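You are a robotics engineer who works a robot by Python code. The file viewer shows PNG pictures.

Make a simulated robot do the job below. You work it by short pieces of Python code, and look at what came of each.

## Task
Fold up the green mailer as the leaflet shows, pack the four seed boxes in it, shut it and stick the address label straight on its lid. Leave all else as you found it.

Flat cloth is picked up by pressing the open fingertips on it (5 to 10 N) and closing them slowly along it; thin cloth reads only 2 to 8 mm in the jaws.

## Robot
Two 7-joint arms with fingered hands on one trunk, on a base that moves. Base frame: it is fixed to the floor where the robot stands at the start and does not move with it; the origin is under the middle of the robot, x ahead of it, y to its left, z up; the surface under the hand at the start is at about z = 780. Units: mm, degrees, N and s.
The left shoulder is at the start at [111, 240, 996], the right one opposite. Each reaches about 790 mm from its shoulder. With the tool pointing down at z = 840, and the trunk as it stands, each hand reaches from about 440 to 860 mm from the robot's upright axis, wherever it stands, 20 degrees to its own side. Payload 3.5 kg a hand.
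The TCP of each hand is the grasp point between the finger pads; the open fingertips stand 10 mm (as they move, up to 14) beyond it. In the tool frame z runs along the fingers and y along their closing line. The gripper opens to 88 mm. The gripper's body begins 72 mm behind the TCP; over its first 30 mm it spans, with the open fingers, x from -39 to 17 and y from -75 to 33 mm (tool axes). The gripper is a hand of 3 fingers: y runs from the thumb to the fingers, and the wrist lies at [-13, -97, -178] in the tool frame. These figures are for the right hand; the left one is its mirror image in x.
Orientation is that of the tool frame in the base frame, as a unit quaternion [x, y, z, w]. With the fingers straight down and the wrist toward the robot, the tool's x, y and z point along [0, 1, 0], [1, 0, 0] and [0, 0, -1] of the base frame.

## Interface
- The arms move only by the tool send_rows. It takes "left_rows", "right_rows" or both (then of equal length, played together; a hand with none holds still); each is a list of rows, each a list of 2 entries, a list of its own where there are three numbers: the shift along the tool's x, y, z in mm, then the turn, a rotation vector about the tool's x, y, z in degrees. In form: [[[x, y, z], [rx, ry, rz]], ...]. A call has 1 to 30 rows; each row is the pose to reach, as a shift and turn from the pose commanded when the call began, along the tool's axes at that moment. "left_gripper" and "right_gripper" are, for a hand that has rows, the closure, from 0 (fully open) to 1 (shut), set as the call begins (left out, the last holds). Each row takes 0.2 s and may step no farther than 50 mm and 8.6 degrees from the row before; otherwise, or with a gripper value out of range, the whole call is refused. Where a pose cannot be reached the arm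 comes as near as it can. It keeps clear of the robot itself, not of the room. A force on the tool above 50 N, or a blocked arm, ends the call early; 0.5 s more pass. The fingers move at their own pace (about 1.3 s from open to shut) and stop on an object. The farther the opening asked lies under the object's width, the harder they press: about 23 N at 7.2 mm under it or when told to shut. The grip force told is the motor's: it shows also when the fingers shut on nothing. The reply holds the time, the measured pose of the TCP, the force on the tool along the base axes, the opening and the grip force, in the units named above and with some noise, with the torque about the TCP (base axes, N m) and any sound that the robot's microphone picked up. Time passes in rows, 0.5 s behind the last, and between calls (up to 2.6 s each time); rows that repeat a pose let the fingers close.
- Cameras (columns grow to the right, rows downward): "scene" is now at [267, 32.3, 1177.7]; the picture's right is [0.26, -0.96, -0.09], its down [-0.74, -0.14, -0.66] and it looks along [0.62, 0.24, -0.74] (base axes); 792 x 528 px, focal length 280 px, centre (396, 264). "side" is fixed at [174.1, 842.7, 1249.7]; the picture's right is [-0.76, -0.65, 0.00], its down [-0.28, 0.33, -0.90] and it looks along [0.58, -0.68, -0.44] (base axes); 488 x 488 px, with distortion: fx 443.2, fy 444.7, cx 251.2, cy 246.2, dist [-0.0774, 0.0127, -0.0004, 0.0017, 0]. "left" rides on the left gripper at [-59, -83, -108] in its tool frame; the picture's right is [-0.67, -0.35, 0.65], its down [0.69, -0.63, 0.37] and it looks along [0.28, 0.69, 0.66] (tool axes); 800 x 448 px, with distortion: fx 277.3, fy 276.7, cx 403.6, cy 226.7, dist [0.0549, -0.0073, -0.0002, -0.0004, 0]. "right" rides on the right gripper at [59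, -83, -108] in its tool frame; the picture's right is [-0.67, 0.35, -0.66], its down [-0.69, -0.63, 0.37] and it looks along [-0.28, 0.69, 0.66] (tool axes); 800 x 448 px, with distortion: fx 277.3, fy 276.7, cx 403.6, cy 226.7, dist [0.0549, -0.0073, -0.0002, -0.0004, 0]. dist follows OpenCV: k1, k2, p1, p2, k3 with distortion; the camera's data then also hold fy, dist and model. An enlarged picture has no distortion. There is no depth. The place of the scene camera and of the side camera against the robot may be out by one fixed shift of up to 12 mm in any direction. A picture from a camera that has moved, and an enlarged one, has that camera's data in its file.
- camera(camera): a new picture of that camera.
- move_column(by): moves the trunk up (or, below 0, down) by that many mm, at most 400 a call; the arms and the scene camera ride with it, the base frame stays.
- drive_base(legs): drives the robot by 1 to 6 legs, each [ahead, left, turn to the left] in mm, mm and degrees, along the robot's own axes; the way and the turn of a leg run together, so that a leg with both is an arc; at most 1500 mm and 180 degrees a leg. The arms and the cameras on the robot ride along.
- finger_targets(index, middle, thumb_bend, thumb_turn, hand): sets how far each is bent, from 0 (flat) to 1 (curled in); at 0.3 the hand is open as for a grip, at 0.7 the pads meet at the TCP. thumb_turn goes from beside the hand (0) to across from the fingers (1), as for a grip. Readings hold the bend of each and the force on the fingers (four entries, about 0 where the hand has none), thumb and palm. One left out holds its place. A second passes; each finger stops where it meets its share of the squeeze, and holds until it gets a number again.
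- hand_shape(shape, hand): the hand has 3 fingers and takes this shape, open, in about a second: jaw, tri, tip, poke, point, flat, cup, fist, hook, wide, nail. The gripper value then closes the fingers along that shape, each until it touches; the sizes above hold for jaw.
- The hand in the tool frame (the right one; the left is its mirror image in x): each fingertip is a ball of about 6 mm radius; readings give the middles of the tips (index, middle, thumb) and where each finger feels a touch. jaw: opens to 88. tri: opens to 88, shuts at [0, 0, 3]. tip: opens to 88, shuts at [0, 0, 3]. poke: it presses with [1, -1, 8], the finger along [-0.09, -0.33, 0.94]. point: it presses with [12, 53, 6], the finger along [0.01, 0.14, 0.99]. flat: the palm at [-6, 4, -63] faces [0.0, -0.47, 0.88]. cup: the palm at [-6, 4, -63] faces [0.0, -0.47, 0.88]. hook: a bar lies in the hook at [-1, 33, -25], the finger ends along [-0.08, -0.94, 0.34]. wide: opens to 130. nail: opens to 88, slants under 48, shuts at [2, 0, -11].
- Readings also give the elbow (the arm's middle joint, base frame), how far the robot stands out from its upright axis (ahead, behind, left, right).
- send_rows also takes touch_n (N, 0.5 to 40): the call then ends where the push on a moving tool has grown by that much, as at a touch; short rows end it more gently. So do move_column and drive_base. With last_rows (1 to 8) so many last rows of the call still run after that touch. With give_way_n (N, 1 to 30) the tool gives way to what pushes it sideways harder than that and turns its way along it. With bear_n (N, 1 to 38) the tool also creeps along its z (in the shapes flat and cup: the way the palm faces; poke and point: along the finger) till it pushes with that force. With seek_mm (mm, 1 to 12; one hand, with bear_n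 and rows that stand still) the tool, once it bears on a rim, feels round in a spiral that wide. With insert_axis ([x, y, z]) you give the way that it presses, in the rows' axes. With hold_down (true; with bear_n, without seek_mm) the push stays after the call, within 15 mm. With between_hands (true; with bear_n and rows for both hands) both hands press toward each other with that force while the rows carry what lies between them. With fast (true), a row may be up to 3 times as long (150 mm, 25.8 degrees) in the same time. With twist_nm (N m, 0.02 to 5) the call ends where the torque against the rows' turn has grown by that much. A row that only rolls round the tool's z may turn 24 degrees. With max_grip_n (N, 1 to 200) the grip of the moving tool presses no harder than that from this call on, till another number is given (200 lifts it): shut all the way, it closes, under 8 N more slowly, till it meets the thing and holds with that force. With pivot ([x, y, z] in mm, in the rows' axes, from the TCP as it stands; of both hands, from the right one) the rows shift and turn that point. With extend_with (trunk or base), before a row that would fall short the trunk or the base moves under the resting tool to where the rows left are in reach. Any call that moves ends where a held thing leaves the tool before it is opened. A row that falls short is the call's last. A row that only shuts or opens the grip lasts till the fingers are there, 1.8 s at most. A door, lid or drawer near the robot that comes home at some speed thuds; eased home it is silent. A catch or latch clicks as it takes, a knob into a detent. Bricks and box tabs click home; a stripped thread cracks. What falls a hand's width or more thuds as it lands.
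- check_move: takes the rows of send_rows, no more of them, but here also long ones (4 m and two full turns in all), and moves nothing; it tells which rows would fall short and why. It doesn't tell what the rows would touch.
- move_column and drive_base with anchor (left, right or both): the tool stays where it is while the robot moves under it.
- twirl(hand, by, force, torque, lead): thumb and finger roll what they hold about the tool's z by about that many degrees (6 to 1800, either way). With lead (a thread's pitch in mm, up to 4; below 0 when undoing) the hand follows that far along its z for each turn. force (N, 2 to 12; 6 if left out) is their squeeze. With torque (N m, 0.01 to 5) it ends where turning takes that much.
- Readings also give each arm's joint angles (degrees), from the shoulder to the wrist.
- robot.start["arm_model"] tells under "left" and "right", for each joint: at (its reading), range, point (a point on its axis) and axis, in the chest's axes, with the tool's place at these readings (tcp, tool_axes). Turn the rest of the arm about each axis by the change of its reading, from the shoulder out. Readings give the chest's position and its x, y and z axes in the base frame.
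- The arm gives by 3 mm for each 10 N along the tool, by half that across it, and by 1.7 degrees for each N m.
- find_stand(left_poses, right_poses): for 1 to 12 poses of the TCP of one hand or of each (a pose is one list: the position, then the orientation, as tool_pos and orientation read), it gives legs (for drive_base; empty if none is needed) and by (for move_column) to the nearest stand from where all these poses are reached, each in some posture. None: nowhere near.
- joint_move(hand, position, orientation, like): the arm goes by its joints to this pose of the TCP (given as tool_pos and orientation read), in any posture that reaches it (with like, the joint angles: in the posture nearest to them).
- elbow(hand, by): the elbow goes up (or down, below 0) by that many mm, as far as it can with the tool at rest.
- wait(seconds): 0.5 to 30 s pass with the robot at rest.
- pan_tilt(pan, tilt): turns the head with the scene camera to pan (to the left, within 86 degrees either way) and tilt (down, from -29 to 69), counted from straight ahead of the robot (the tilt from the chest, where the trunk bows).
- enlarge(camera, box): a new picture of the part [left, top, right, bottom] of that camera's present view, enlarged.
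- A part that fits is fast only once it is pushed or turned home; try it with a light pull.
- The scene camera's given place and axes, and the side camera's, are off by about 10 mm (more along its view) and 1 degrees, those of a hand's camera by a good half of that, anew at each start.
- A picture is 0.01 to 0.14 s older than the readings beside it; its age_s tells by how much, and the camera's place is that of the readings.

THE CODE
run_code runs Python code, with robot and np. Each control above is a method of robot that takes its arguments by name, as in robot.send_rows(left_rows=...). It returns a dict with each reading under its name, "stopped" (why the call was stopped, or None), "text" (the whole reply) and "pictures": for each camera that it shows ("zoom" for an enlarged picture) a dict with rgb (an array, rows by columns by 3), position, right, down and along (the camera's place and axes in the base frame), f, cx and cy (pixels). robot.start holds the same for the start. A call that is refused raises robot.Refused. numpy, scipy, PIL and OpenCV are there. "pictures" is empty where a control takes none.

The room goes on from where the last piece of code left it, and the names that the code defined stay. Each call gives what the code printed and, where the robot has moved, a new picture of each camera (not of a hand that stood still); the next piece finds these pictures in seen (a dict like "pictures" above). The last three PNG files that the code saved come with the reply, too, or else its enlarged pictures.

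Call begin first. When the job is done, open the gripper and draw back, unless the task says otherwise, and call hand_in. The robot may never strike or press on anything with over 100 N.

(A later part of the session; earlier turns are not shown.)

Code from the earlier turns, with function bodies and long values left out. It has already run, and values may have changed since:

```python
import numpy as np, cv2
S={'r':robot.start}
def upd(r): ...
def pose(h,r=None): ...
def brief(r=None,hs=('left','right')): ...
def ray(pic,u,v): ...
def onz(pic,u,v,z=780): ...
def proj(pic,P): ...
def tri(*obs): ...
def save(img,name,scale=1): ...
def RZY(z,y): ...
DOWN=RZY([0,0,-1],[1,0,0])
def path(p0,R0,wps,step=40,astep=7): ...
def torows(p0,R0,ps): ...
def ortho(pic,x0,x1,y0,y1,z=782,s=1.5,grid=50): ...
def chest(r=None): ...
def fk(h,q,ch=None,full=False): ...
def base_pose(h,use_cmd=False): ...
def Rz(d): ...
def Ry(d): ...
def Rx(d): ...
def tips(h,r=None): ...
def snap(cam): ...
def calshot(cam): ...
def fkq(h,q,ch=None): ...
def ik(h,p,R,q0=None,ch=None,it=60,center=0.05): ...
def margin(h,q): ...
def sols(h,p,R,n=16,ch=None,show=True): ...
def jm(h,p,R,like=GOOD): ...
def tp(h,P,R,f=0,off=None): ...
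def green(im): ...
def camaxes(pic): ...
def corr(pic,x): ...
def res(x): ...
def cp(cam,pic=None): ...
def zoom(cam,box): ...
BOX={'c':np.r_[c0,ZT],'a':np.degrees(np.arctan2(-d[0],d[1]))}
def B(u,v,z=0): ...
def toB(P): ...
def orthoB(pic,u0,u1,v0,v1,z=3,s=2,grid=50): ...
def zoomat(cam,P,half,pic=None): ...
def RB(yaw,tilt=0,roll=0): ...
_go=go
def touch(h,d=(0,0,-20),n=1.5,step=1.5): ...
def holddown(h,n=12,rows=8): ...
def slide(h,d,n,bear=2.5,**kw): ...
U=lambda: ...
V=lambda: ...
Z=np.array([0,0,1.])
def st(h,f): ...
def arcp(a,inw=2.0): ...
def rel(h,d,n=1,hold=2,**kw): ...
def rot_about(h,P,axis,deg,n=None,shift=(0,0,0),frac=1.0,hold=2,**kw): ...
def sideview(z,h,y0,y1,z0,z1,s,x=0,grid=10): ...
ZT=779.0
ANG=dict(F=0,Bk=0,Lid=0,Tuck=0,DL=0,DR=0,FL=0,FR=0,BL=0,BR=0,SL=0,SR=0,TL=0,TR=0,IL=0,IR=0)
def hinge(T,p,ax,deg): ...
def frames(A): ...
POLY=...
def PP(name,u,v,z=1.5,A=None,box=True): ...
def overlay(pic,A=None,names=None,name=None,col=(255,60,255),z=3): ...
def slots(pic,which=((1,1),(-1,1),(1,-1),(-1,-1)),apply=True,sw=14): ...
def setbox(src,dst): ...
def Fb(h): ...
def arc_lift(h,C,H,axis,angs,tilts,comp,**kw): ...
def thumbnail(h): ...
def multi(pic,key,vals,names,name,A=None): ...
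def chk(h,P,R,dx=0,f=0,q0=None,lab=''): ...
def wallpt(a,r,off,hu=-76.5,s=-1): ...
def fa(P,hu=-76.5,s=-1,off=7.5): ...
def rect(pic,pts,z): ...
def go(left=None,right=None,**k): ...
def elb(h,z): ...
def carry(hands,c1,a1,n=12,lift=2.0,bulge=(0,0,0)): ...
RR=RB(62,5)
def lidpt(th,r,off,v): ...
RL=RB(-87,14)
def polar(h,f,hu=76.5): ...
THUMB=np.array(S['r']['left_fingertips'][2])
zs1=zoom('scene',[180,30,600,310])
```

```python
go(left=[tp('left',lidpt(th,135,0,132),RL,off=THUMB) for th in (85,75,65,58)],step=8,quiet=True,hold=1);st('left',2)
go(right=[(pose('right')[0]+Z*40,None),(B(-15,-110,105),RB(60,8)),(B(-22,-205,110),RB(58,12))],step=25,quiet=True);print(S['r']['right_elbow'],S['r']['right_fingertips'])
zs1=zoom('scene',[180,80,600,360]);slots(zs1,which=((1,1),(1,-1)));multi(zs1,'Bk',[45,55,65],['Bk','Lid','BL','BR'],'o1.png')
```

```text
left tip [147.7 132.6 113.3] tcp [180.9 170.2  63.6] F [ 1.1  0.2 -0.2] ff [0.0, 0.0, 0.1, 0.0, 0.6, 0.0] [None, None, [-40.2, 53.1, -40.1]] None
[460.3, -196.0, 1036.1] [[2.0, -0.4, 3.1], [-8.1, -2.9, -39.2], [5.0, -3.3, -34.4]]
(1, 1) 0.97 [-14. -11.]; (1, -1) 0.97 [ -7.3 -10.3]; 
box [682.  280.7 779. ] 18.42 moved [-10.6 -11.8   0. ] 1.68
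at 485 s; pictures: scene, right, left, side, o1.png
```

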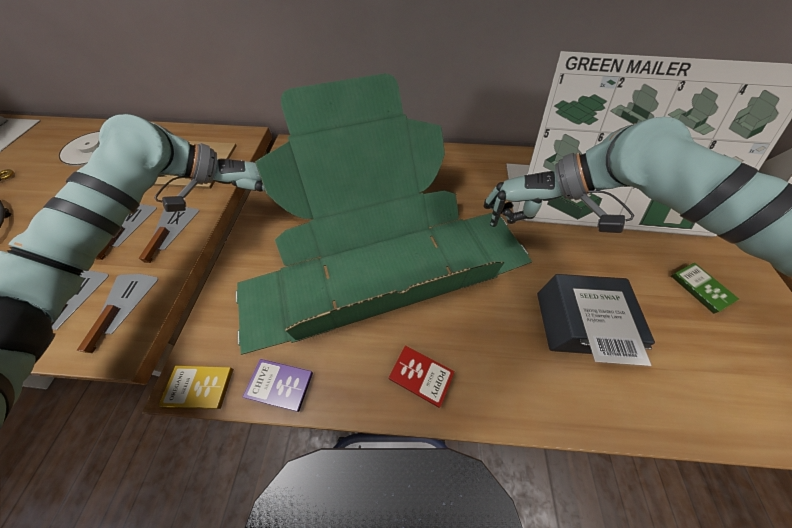

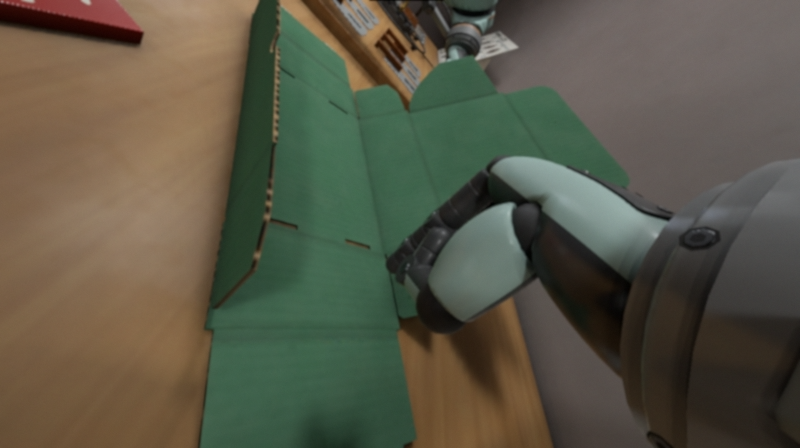

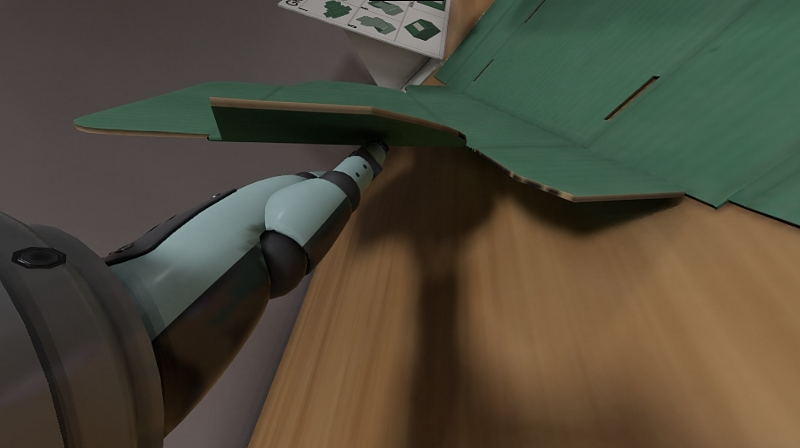

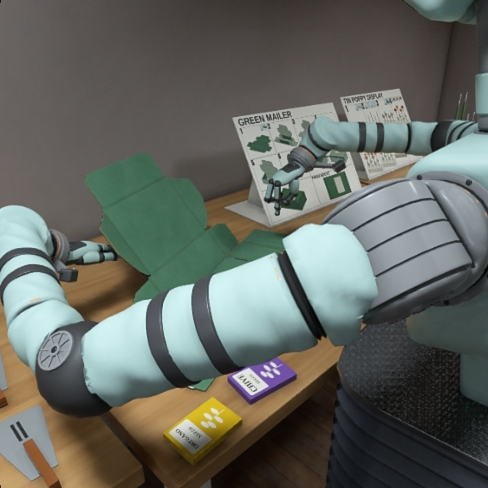

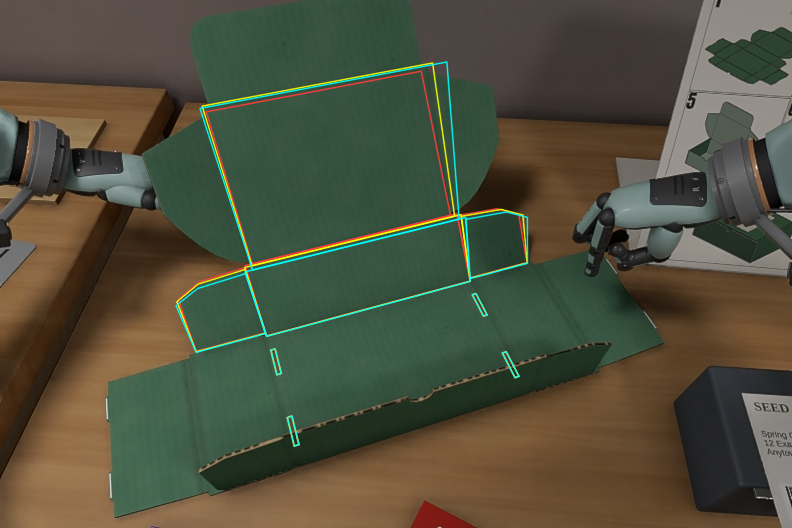

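```python
RR=RB(65,8)
go(right=[tp('right',B(-8,-193,60),RR),tp('right',B(-8,-193,17),RR)],step=15,quiet=True)
touch('right',n=2.5);holddown('right',14);st('right',0);print(S['r']['right_elbow'])
print(polar('left',2));RL=RB(-88,14)
go(left=[tp('left',lidpt(th,133,0,128),RL,off=THUMB) for th in (55,62,70,78,86,94,102,110)],step=8,quiet=True,hold=1);print(polar('left',2),end=' ');st('left',2)
for th in (120,130):
    go(left=[tp('left',lidpt(th-5,133,0,128),RL,off=THUMB),tp('left',lidpt(th,133,0,128),RL,off=THUMB)],step=8,quiet=True,hold=1);print(th,polar('left',2),end=' ');st('left',2)
st('right',0)
zd1=zoom('side',[100,130,320,350]);zl=cp('left',snap('left'))
multi(zd1,'Bk',[110,120,130],['Bk','BL'],'o1.png');multi(zl,'Bk',[110,120,130],['Bk','BL'],'o2.png')
```

```text
t 488.1 stopped: stopped in row 7 (right hand): the force on the tool changed by as much as was asked; the commanded pose now lies on the row's line, as far along as the tool got
  right p [736.2, 95.7, 791.6] z [0.02, 0.13, -0.99] y [0.11, 0.98, 0.14] F [0.6, -0.3, 0.6] gap 0.1 g 0.0 ff [0.0, 0.2, 0.0, 0.0, 0.0, 0.0]
    right off target [-0.5  1.4 13.3] 0.3 deg; joints [59.2, 58.8, -51.6, 85.0, 130.3, -67.3, -44.5]
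t 490.2 stopped: None
  right p [737.3, 96.1, 790.1] z [0.02, 0.14, -0.99] y [0.11, 0.98, 0.14] F [-1.3, 1.8, 10.1] gap 0.1 g 0.0 ff [10.2, 0.0, 0.1, 0.0, 0.0, 0.1]
right tip [  -7.9 -191.9    9.7] tcp [  -5.9 -192.6   11.1] F [-0.7  2.1 10.1] ff [10.2, 0.0, 0.1, 0.0, 0.0, 0.1] [[3.2, 2.9, 7.4], None, None] None
[485.7, -161.6, 993.7]
(np.float64(141.2), np.float64(52.1), np.float64(136.7))
(np.float64(133.2), np.float64(110.6), np.float64(128.2)) left tip [ 29.6 128.2 126.2] tcp [ 62.2 165.4  76.2] F [ 2.7  0.8 -0.1] ff [0.1, 0.0, 0.0, 0.0, 1.5, 0.0] [None, None, [-40.0, 49.0, -33.5]] None
120 (np.float64(128.5), np.float64(117.3), np.float64(129.0)) left tip [ 17.6 129.  115.7] tcp [ 42.  167.7  65.5] F [0.8 0.2 0.7] ff [0.3, 0.0, 0.0, 0.0, 1.3, 0.0] [None, None, [-30.7, 51.6, -33.2]] None
130 (np.float64(128.3), np.float64(127.4), np.float64(126.5)) left tip [ -1.4 126.5 103.4] tcp [ 25.7 165.3  52.7] F [1.  1.4 0.7] ff [0.2, 0.0, 0.1, 0.0, 1.3, 0.0] [None, None, [-34.1, 52.0, -33.7]] None
right tip [ -15.1 -204.4   10.1] tcp [  -6.4 -193.9    8.1] F [ 0.4  2.6 12.8] ff [13.0, 0.0, 0.1, 0.0, 0.0, 0.1] [[7.3, -11.9, 3.2], None, None] None
at 498 s; pictures: scene, right, left, side, o1.png, o2.png
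```

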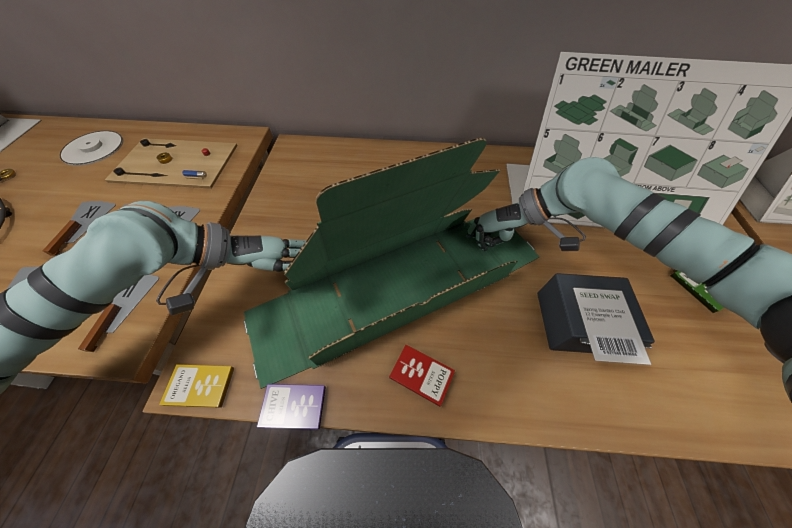

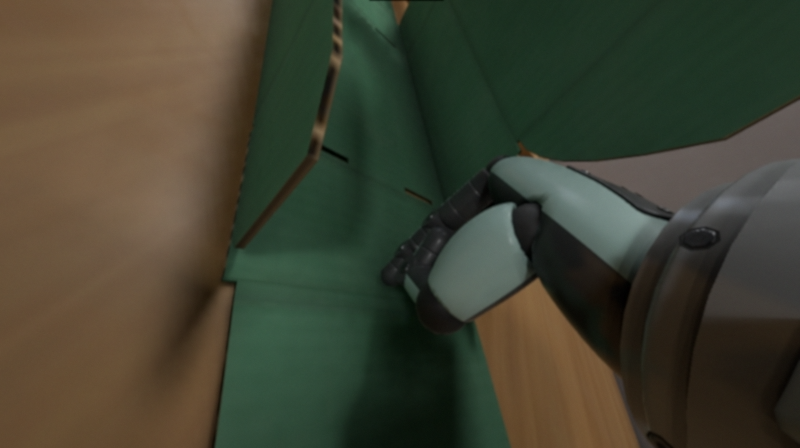

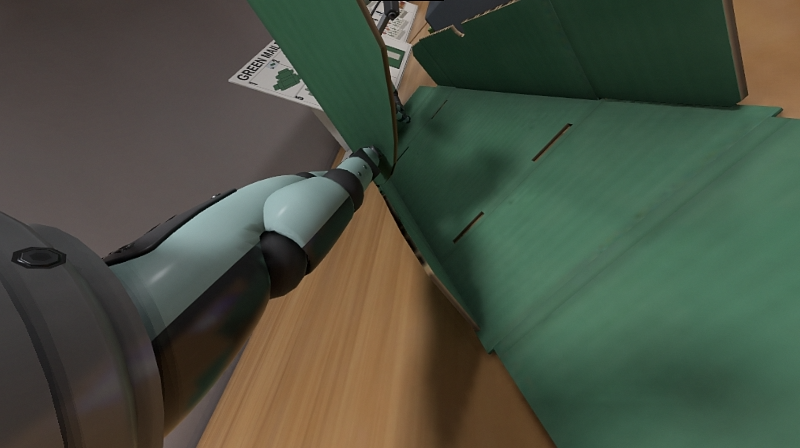

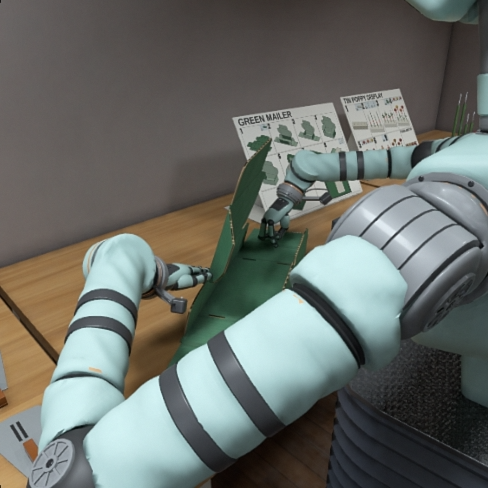

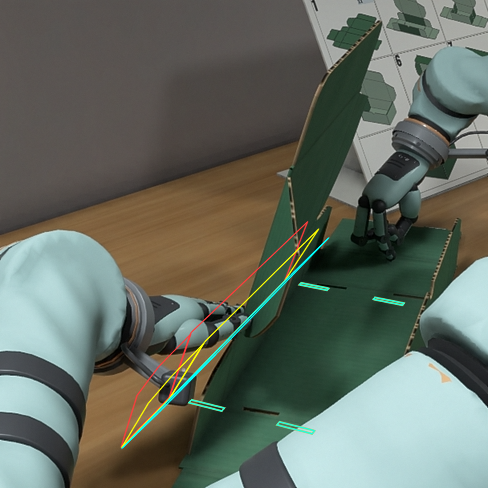

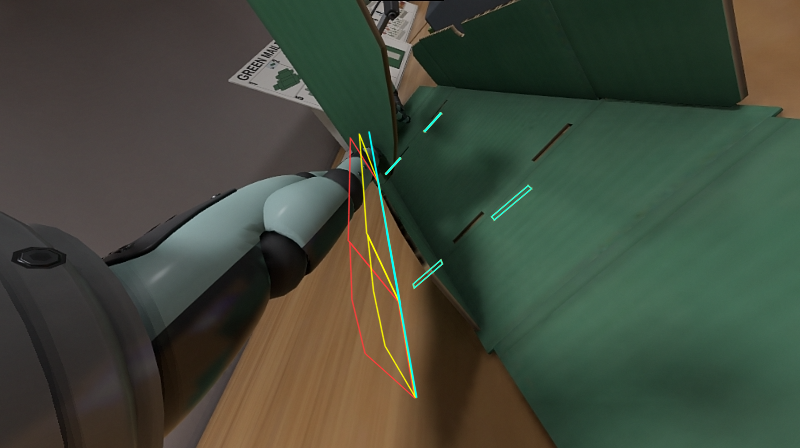

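```python
go(left=[tp('left',lidpt(th,133,0,130),RL,off=THUMB) for th in (120,110,100,90,80,72)],step=8,quiet=True,hold=1);st('left',2)
go(left=[(pose('left')[0]+V()*110+U()*10+Z*30,None)],quiet=True)
go(right=[(pose('right')[0]+Z*110,None),([640,40,960],Rz(60)*DOWN)],step=25,quiet=True)
zs1=zoom('scene',[190,200,580,460]);save(ortho(zs1,380,850,0,640,z=ZT+3,s=1.8),'o1.png')
zc=zoom('scene',[235,370,355,450])
```

```text
left tip [113.8 130.9 128. ] tcp [147.  168.3  77. ] F [ 0.2 -0.8  0.3] ff [0.0, 0.0, 0.0, 0.0, 0.0, 0.0] None None
at 508 s; pictures: scene, right, left, side, o1.png
```

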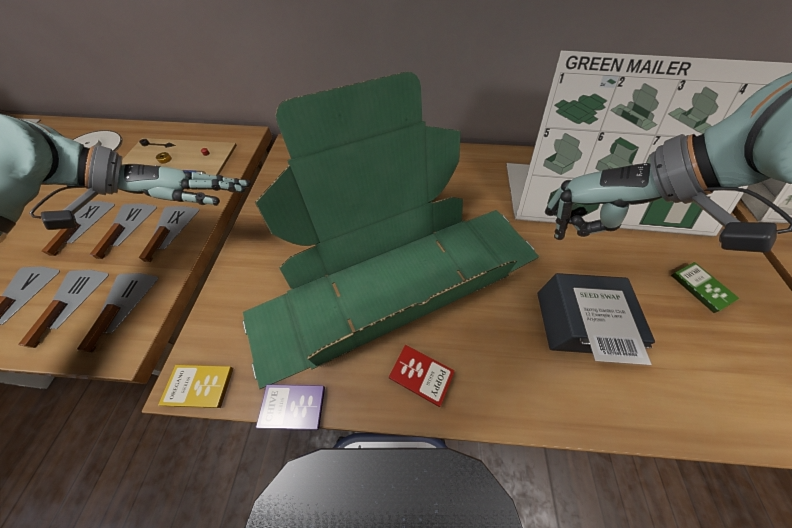

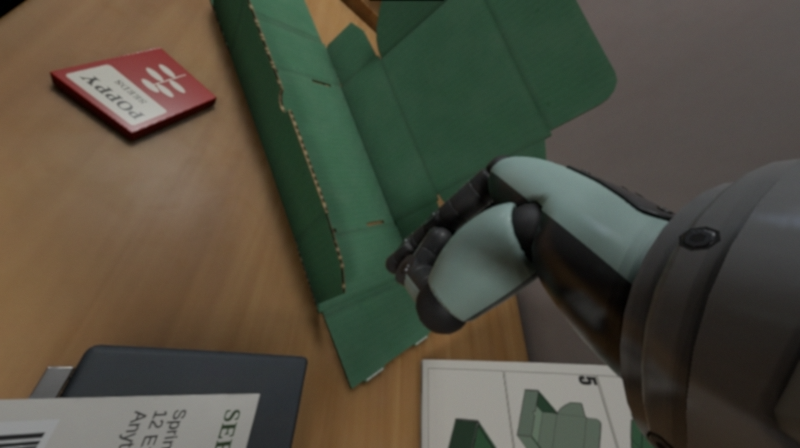

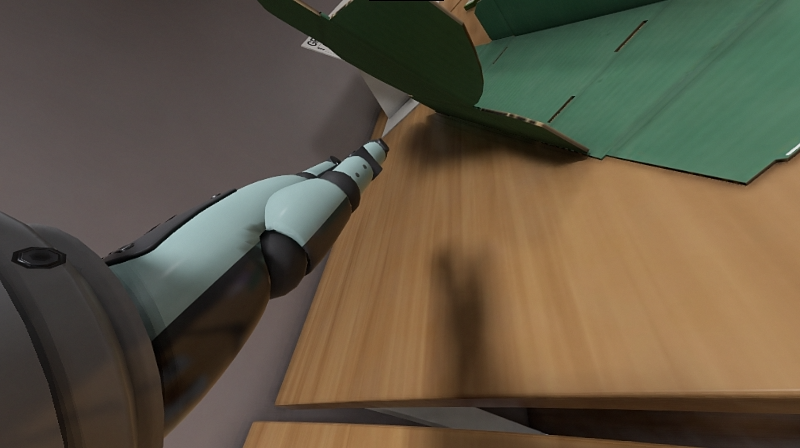

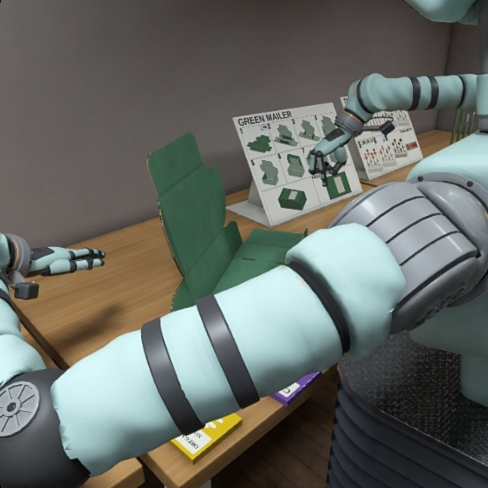

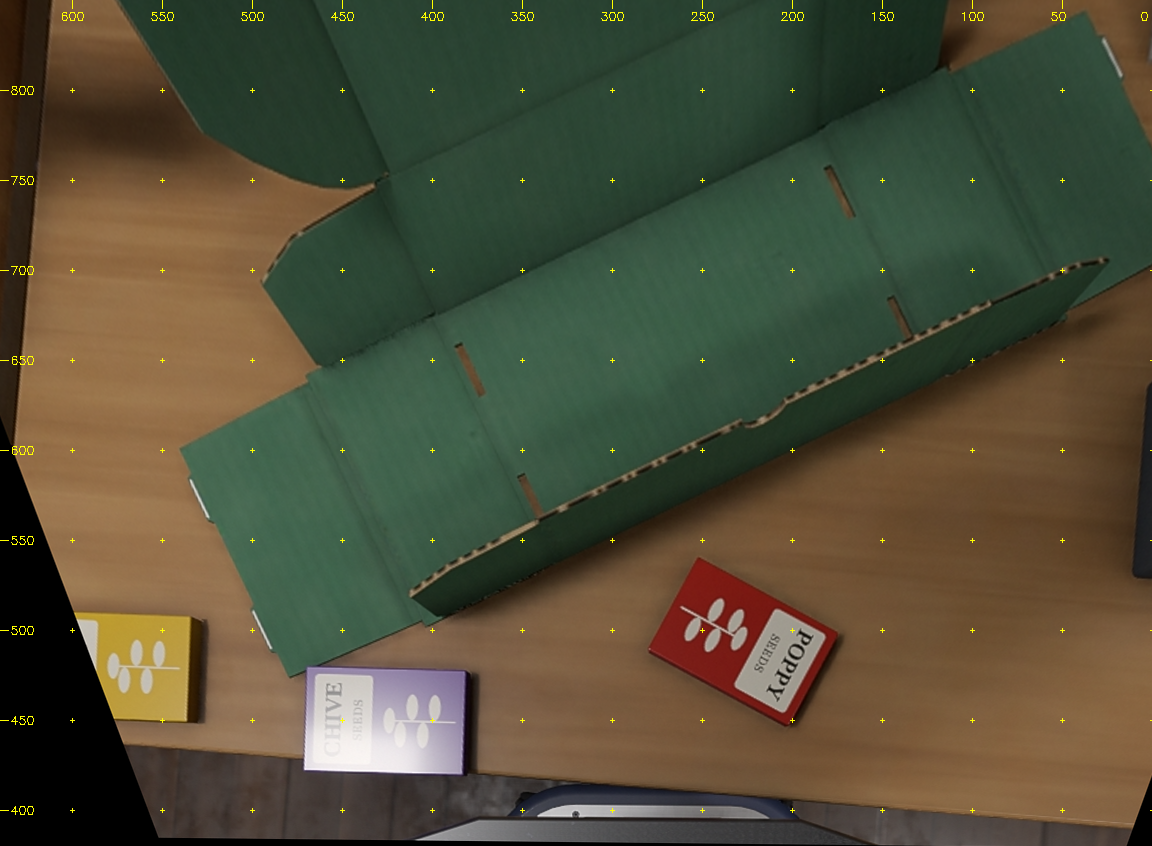

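```python
BOX['c']=np.array([658.2,259,ZT]);BOX['a']=25.8;slots(zs1,which=((1,1),(1,-1)))
r=upd(robot.drive_base(legs=[[-140,-20,0]]));r=upd(robot.move_column(by=30));print(r['robot x, y, heading'],r['chest position'],r['left_tool_pos'],r['right_tool_pos'])
upd(robot.hand_shape(shape='jaw',hand='left'));upd(robot.hand_shape(shape='jaw',hand='right'))
L=[(B(-150,200,200),RB(-35)),(B(-79,102,125),RB(0)),(B(-79,102,60),RB(0),15)];Rr=[(B(-130,-130,200),RB(10)),(B(-79,-92,125),RB(0)),(B(-79,-92,60),RB(0),15)]
go(left=L,right=Rr,check=True)
go(left=L[:2],right=Rr[:2],left_gripper=0.5,right_gripper=0.5);print(S['r']['left_elbow'],S['r']['right_elbow'],S['r']['left_joint angles'],S['r']['right_joint angles'])
```

```text
(1, 1) 0.97 [-0.7 -0.7]; (1, -1) 0.98 [-1.3  0.3]; 
box [657.3 258.5 779. ] 25.63 moved [-1. -0.  0.] -0.17
[57.2, 268.1, -0.6] [85.9, 266.2, 1121.0] [607.3, 576.3, 914.4] [504.6, 24.6, 983.5]
left hand would fall short: row 9 (row 9: joint 4, 6 at its end (1 is at the shoulder); short by 31.0 mm and 7.0 degrees; another posture of the arm reaches the last pose; with extend_with the robot looks for a place from which the rows are in reach)
t 516.1 stopped: None
  left p [456.4, 394.4, 972.2] z [0.02, -0.01, -1.0] y [0.96, -0.28, 0.02] F [0.7, 0.2, -0.9] gap 43.6 g 0.1 ff [0.0, 0.0, 0.0, 0.2, 0.0, 0.1]
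  right p [628.2, 139.9, 902.3] z [0.0, 0.0, -1.0] y [0.9, 0.43, 0.0] F [-0.2, -0.2, 0.3] gap 43.6 g 0.1 ff [0.0, 0.0, 0.1, 0.0, 0.0, 0.0]
    left off target [-85.6  78.1  68.2] 41.8 deg; joints [48.3, 36.4, -20.2, 144.5, 115.3, -162.7, 123.9]
    right off target [ 2.3 -1.5 -1.7] 0.1 deg; joints [71.4, 54.1, -57.3, 102.9, 78.0, -75.4, 60.4]
   #  left hand out of reach, approached as far as the arm can: row 9 (row 9: joint 4, 6 at its end (1 is at the shoulder); short by 31.0 mm and 7.0 degrees)
[344.2, 635.6, 945.4] [377.1, -145.5, 1070.9] [48.3, 36.4, -20.2, 144.5, 115.3, -162.7, 123.9] [71.4, 54.1, -57.3, 102.9, 78.0, -75.4, 60.4]
at 516 s; pictures: scene, right, left, side
```

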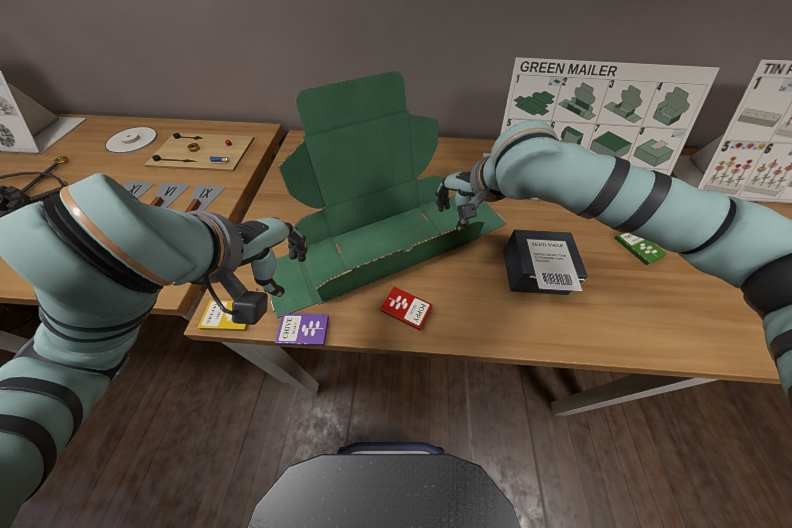

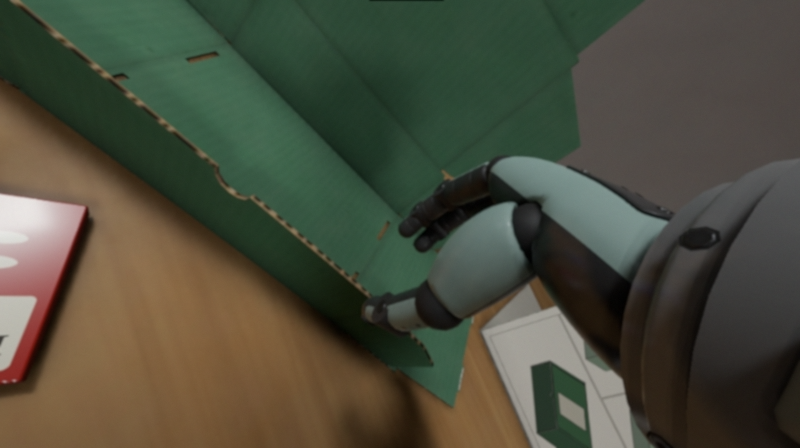

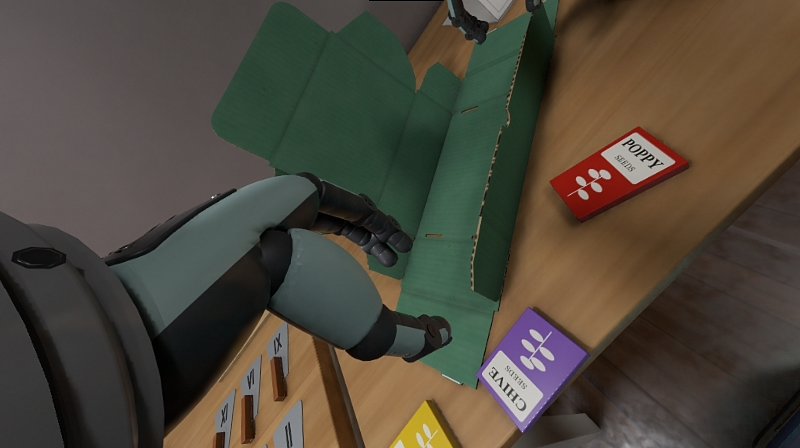

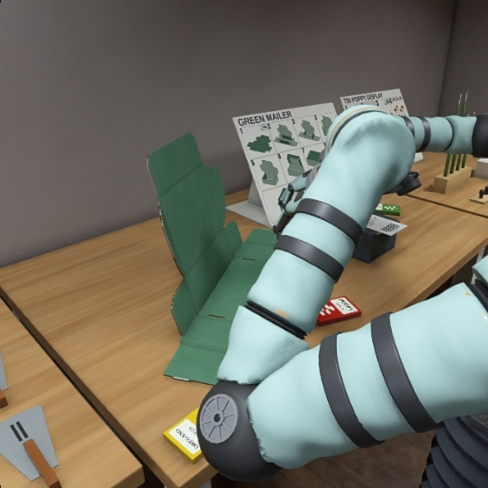

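```python
_go3=go
def go(left=None,right=None,force=False,**k):
    if not k.get('check') and not force:
        import io,contextlib
        buf=io.StringIO()
        with contextlib.redirect_stdout(buf): t=_go(left=left,right=right,check=True,step=k.get('step',40),astep=k.get('astep',7),cmd=k.get('cmd',False))
        if 'every row is in reach' not in t: raise RuntimeError(t.split('\n')[0][:400])
    return _go3(left=left,right=right,**k)
go(left=[([560,430,970],Rz(-35)*DOWN)],quiet=True);elb('left',1080)
upd(robot.hand_shape(shape='poke',hand='left'))
RL=Rz(-30)*Ry(-10)*DOWN
go(right=[(B(-79,-92,60),RB(0))],step=15,quiet=True)
go(right=[(None,None)],right_gripper=1.0,max_grip_n=10,hold=6)
go(left=[tp('left',B(-105,100,130),RL),tp('left',B(-100,100,35),RL)+(15,)]);print(toB(tips('left')),S['r']['left_elbow'])
```

```text
!! low elbow left [343.0, 560.9, 907.7]
elbow left [331.4, 732.0, 1072.5] [60.3, 65.7, -36.1, 119.7, 94.6, -86.6, 53.3]
t 526.2 stopped: None
  right p [623.8, 141.1, 839.2] z [0.0, 0.0, -1.0] y [0.9, 0.43, 0.0] F [0.1, 0.1, 1.0] gap 0.0 g 10.2 ff [7.8, 3.3, 0.1, 0.1, 11.2, 0.0]
t 528.9 stopped: None
  left p [521.6, 304.1, 834.5] z [0.19, -0.09, -0.98] y [0.84, -0.5, 0.21] F [-3.0, -1.3, 43.1] gap 0.0 g 0.0 ff [0.1, 42.8, 0.1, 0.0, 0.1, 0.0]
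    left off target [-3.1 -3.8 18.6] 2.1 deg; joints [48.7, 42.1, -55.2, 122.6, 42.3, -81.3, 74.9]
[[-104.4   97.9   53.5]
 [-103.2  113.7   96.2]
 [-113.1  105.1   87.7]] [335.9, 655.7, 952.6]
at 529 s; pictures: scene, right, left, side
```

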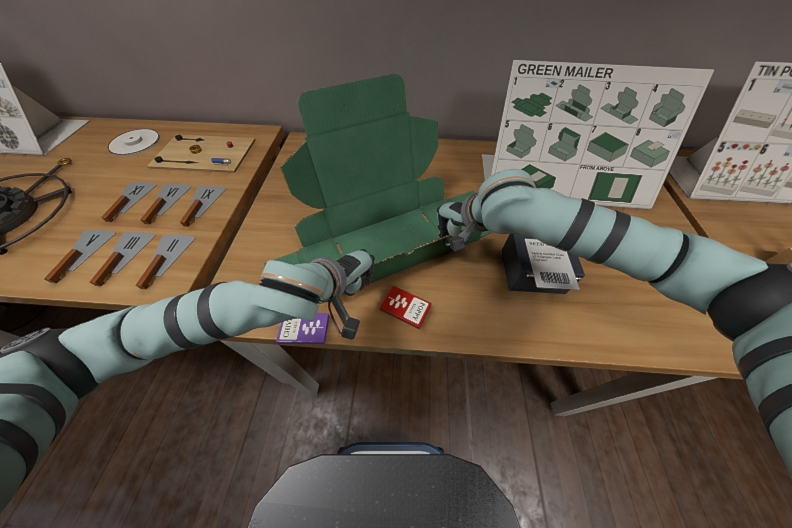

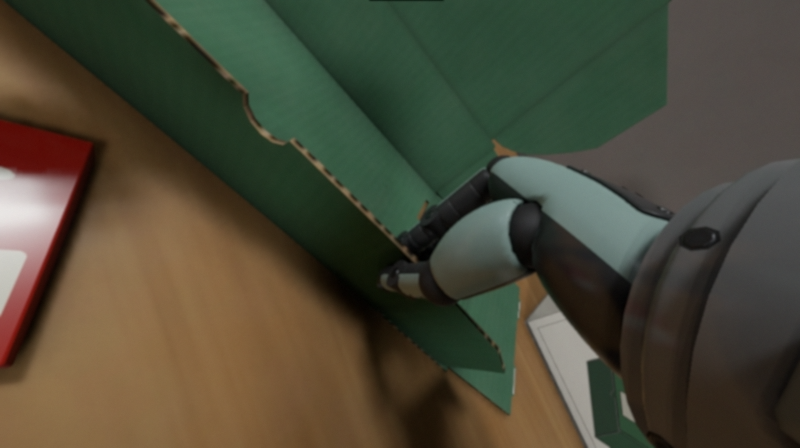

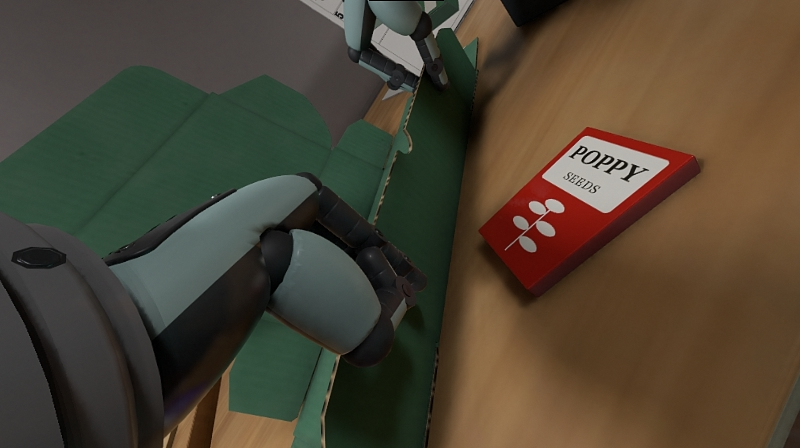

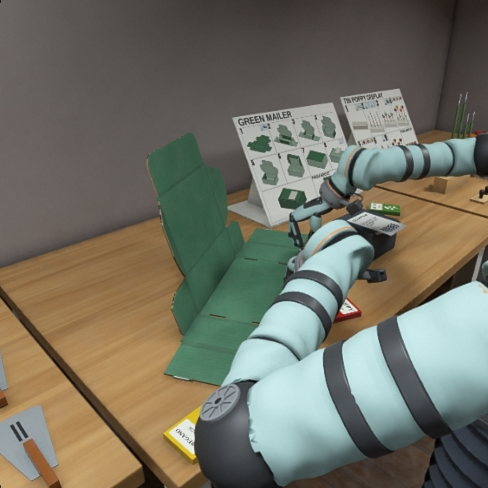

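```python
print(S['r'].get('left_touch'))
rel('left',[0,0,45],n=2,hold=1);st('left',0)
rel('left',[-30,0,20],n=2,hold=0)
z=zoomat('left',B(-78,95,70),110);z2=zoom('scene',[270,190,480,330])
```

```text
[None, [10.5, 18.2, -19.5], None]
left tip [-100.6   99.2   79.8] tcp [-98.8 101.1  81.7] F [-0.3 -0.8  0.3] ff [0.1, 0.0, 0.0, 0.1, 0.1, 0.0] None None
at 531 s; pictures: scene, left, side, 555_zoom.png, 556_zoom.png
```

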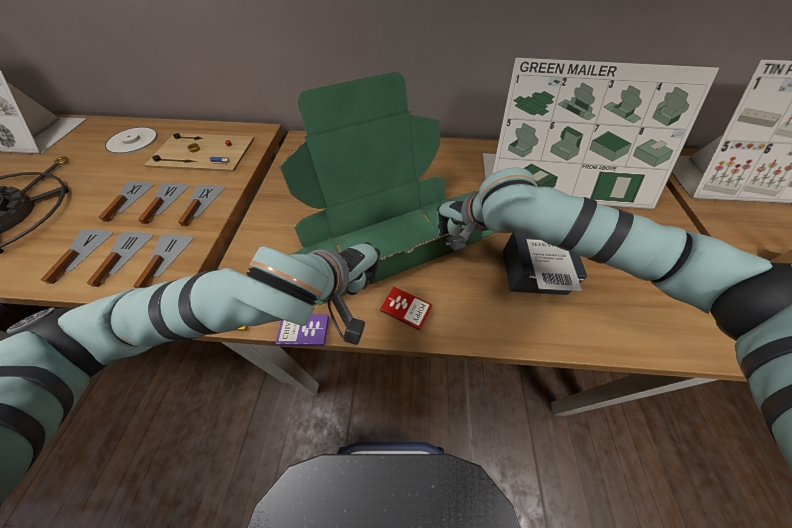

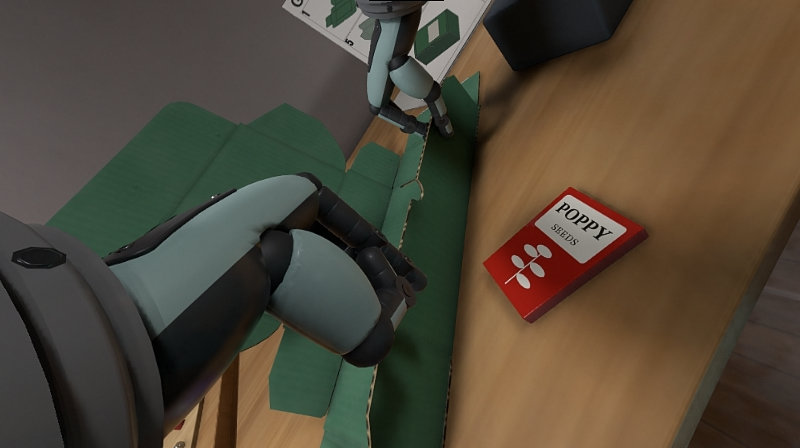

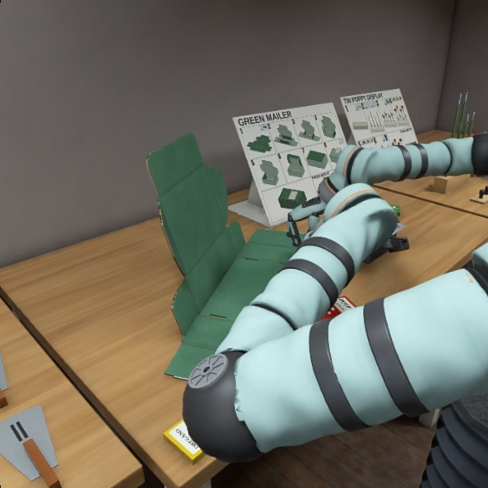

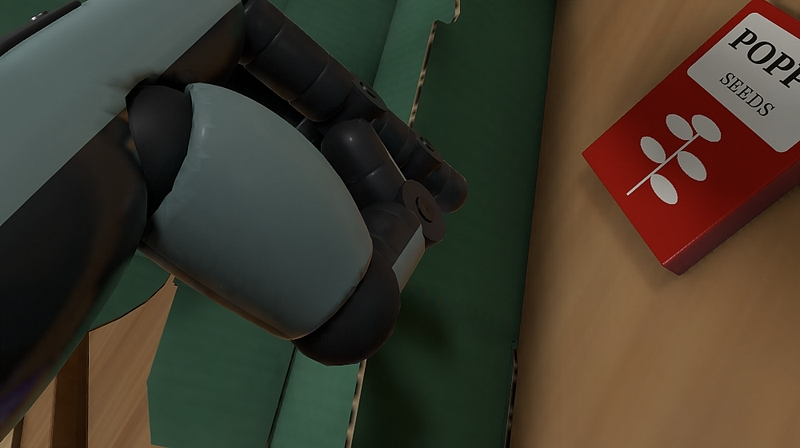

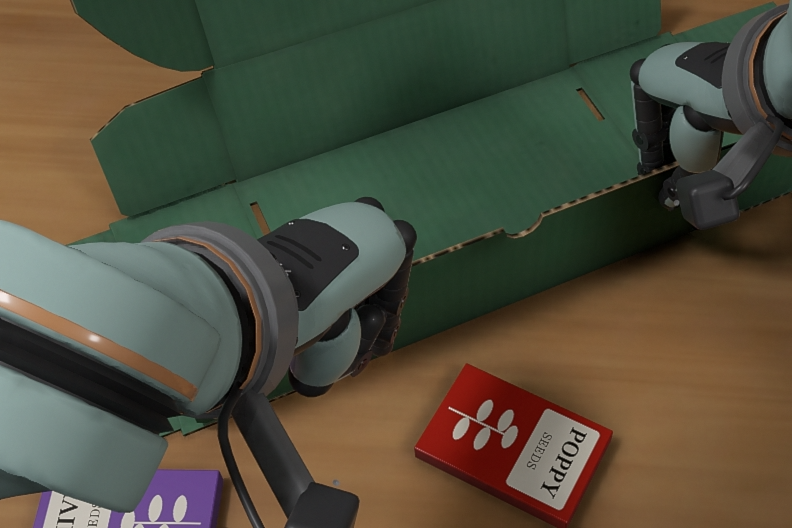

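```python
from matplotlib.path import Path as MPath
```

```text
Traceback (most recent call last):
  File "code82", line 2, in <module>
    from matplotlib.path import Path as MPath
ModuleNotFoundError: No module named 'matplotlib'
at 531 s; pictures: none, as the robot has not moved
```

```python
FT=[((89,-16),(58,-43),(76,-27)),((78,-17),(56,-44),(70,-26)),((52,1),(49,-35),(55,-13)),((28,6),(36,-29),(34,-7)),((2,2),(17,-29),(9,-9)),((28,-10),(51,-36),(43,-16)),((-3,-39),(27,-23),(3,-24)),((-6,-47),(20,-25),(-2,-30))]
TT=[((0,-50,1),(5,-40,-44),(1,-48,-17)),((0,-8,3),(5,-24,-41),(2,-16,-14)),((1,-29,-11),(5,-40,-44),(2,-46,-18)),((5,-3,-34),(8,-38,-43),(6,-16,-22)),((15,26,-24),(16,-20,-43),(16,6,-24)),((34,47,-39),(30,12,-66),(33,33,-50)),((0,-60,-3),(5,-45,-45),(1,-55,-20))]
def spheres(h,tipsT=None):
    sg=np.array([1 if h=='right' else -1,1,1]);T=np.array(tipsT if tipsT is not None else S['r'][h+'_fingertips'],float)*sg;out=[]
    def seg(n,a,b,r0,r1):
        k=max(2,int(np.linalg.norm(np.subtract(b,a))/5)+1)
        for t in np.linspace(0,1,k): out.append((n,np.array(a)*(1-t)+np.array(b)*t,r0*(1-t)+r1*t))
    for i,(n,mx) in enumerate((('idx',10),('mid',-10))):
        t=T[i];w=np.array([1/(np.linalg.norm(t[1:]-f[0])+1)**3 for f in FT]);w/=w.sum()
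        pip=sum(a*np.array(f[1]) for a,f in zip(w,FT));dip=sum(a*np.array(f[2]) for a,f in zip(w,FT))
        mcp=np.array([mx,28,-68.]);pip=np.r_[(mx+t[0])/2,pip];dip=np.r_[t[0],dip]
        seg(n+'1',mcp,pip,8,7.5);seg(n+'2',pip,dip,7.5,6.5);seg(n+'3',dip,t,6.5,6)
    t=T[2];w=np.array([1/(np.linalg.norm(t-f[0])+1)**3 for f in TT]);w/=w.sum()
    m=sum(a*np.array(f[1]) for a,f in zip(w,TT));ip=sum(a*np.array(f[2]) for a,f in zip(w,TT))
    seg('th1',(10,-22,-86),m,14,10);seg('th2',m,ip,8,7.5);seg('th3',ip,t,7.5,6.5)
    for x in (-11,9): seg('palm',(x,20,-72),(x,-30,-103),11,14)
    seg('flange',(-13,-55,-122),(-13,-70,-142),36,42);seg('wrist',(-13,-80,-155),(-13,-97,-178),50,52);seg('cam',(62,-91,-116),(63,-93,-118),25,25);seg('brk',(20,-65,-135),(62,-91,-120),10,10)
    return [o[0] for o in out],np.array([o[1] for o in out])*sg,np.array([o[2] for o in out])
def polydist(Q,pl):
    pl=np.array(pl,float);a=pl;b=np.roll(pl,-1,0);q=Q[:,None,:2];ab=b-a
    t=np.clip(((q-a)*ab).sum(-1)/(ab*ab).sum(-1),0,1);d=np.linalg.norm(q-(a+t[...,None]*ab),axis=-1).min(1)
    x,y=Q[:,0:1],Q[:,1:2];cr=((a[:,1]>y)!=(b[:,1]>y))&(x<ab[:,0]*(y-a[:,1])/np.where(ab[:,1]==0,1e-9,ab[:,1])+a[:,0])
    d=np.where(cr.sum(1)%2==1,0,d);return np.hypot(d,Q[:,2]-1.5)-1.5
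def boxdist(P,c,yaw,half):
    q=np.abs(Rz(-yaw).apply(P-np.array(c)))-np.array(half);return np.linalg.norm(np.maximum(q,0),axis=1)+np.minimum(q.max(1),0)
def clear(h,wps,A=None,tipsT=None,lim=10,start=None,skip=(),step=8):
    nm,C,Rr_=spheres(h,tipsT);T=frames({**ANG,**(A or {})});Ti={k:np.linalg.inv(v) for k,v in T.items()};res={}
    ps=path(*(start or pose(h)),[w[:2] for w in wps],step,4)
    for j,(p,R) in enumerate(ps):
        Wd=p+R.apply(C);Pb=toB(Wd);D={}
        for k in POLY:
            if k not in skip: D[k]=polydist(Pb@Ti[k][:3,:3].T+Ti[k][:3,3],POLY[k])
        D['table']=Wd[:,2]-ZT;D['disp']=boxdist(Wd,[572,-52,816],-4.5,[62,58,39]);D['next']=boxdist(Wd,[800,1040,780],-4.5,[350,400,32])
        q=Ry(-20).apply(Rz(4.5).apply(Wd-[800,0,779]));D['leaf']=boxdist(q,[60,-190,145],0,[60,190,145])
        for k,d in D.items():
            d=d-Rr_;i=d.argmin()
            if d[i]<lim and (k not in res or d[i]<res[k][0]): res[k]=(round(float(d[i]),1),nm[i],'%d/%d'%(j+1,len(ps)))
    print('  clear',h,res if res else 'ok');return res
ANG.update(F=88,Bk=66,Lid=0,DL=10)
clear('left',[(None,None)],lim=25);clear('right',[(None,None)],lim=25)
upd(robot.hand_shape(shape='point',hand='left'));upd(robot.wait(seconds=1));print(S['r']['left_fingertips'])
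RL=Rz(-22)*Ry(-5)*DOWN
L=[tp('left',B(-100,100,95),RL),tp('left',B(-100,100,45),RL),tp('left',B(-86,100,45),RL)]
clear('left',L)
```

```text
clear left ok
  clear right {'F': (-7.4, 'idx3', '1/1'), 'FR': (8.9, 'mid3', '1/1')}
[[-10.4, 51.2, 1.6], [8.1, -6.4, -47.9], [-14.9, 25.8, -22.6]]
  clear left {'F': (-2.2, 'idx2', '15/15'), 'FL': (5.6, 'mid1', '15/15')}
at 533 s; pictures: scene, side
```

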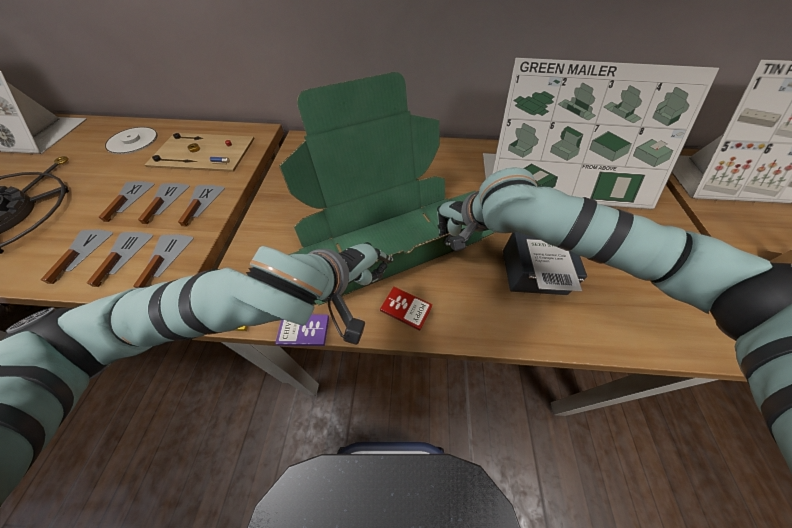

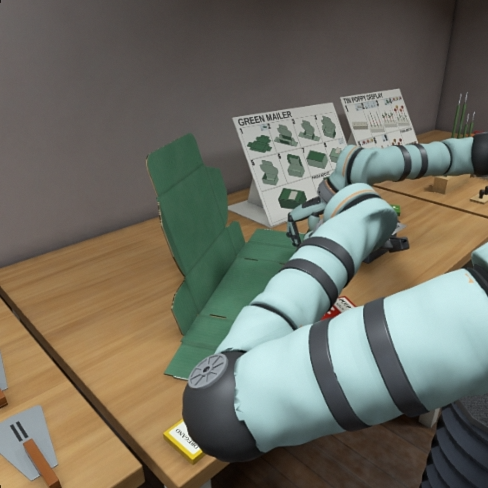

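```python
go(left=L[:2],step=15,touch_n=4,quiet=True);st('left',0)
go(left=L[2:],step=4,quiet=True);st('left',0)
carry(('left','right'),[695,312],8,n=16,lift=1.5)
go(right=[(None,None)],right_gripper=0.55,hold=4,quiet=True)
go(left=[(pose('left')[0]-U()*20,None),(pose('left')[0]-U()*20+Z*80,None),(B(-90,290,170),RB(-50,5))],right=[(pose('right')[0]+Z*60,None),(B(-100,-220,170),RB(40))],quiet=True)
zs1=zoom('scene',[240,100,540,300]);slots(zs1,which=((1,1),(1,-1)));multi(zs1,'Bk',[55,65,75],['Bk','Lid','BL','BR','F'],'o1.png')
zd1=zoom('side',[80,120,360,400]);multi(zd1,'Bk',[55,65,75],['Bk','Lid','BL','BR','F'],'o2.png')
```

```text
left tip [-99.6 102.3  44.6] tcp [-126.6  146.9   41.4] F [-0.8  0.8 -0.3] ff [0.1, 0.0, 0.0, 0.0, 0.0, 0.0] None None
left tip [-87.3  99.2  43.3] tcp [-112.4  143.7   41.5] F [-0.   0.2 -0.2] ff [0.0, 0.1, 0.0, 0.0, 0.1, 0.0] None None
t 543.2 stopped: None
  left p [564.8, 438.6, 819.2] z [0.06, -0.05, -1.0] y [0.77, -0.64, 0.08] F [0.1, -0.2, 0.7] gap 0.0 g 0.0 ff [0.1, 0.0, 0.0, 0.0, 0.1, 0.0]
  right p [627.7, 209.5, 839.3] z [-0.0, -0.0, -1.0] y [0.99, 0.14, -0.0] F [0.2, -0.6, 1.7] gap 0.0 g 10.1 ff [8.1, 4.7, 0.0, 0.0, 12.7, 0.0]
(1, 1) 0.97 [-4.3 -2.7]; (1, -1) 0.97 [-8.7 -2. ]; 
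box [688.8 309.5 779. ] 6.91 moved [-6.5 -1.6  0. ] -1.09
at 548 s; pictures: scene, right, left, side, o1.png, o2.png
```

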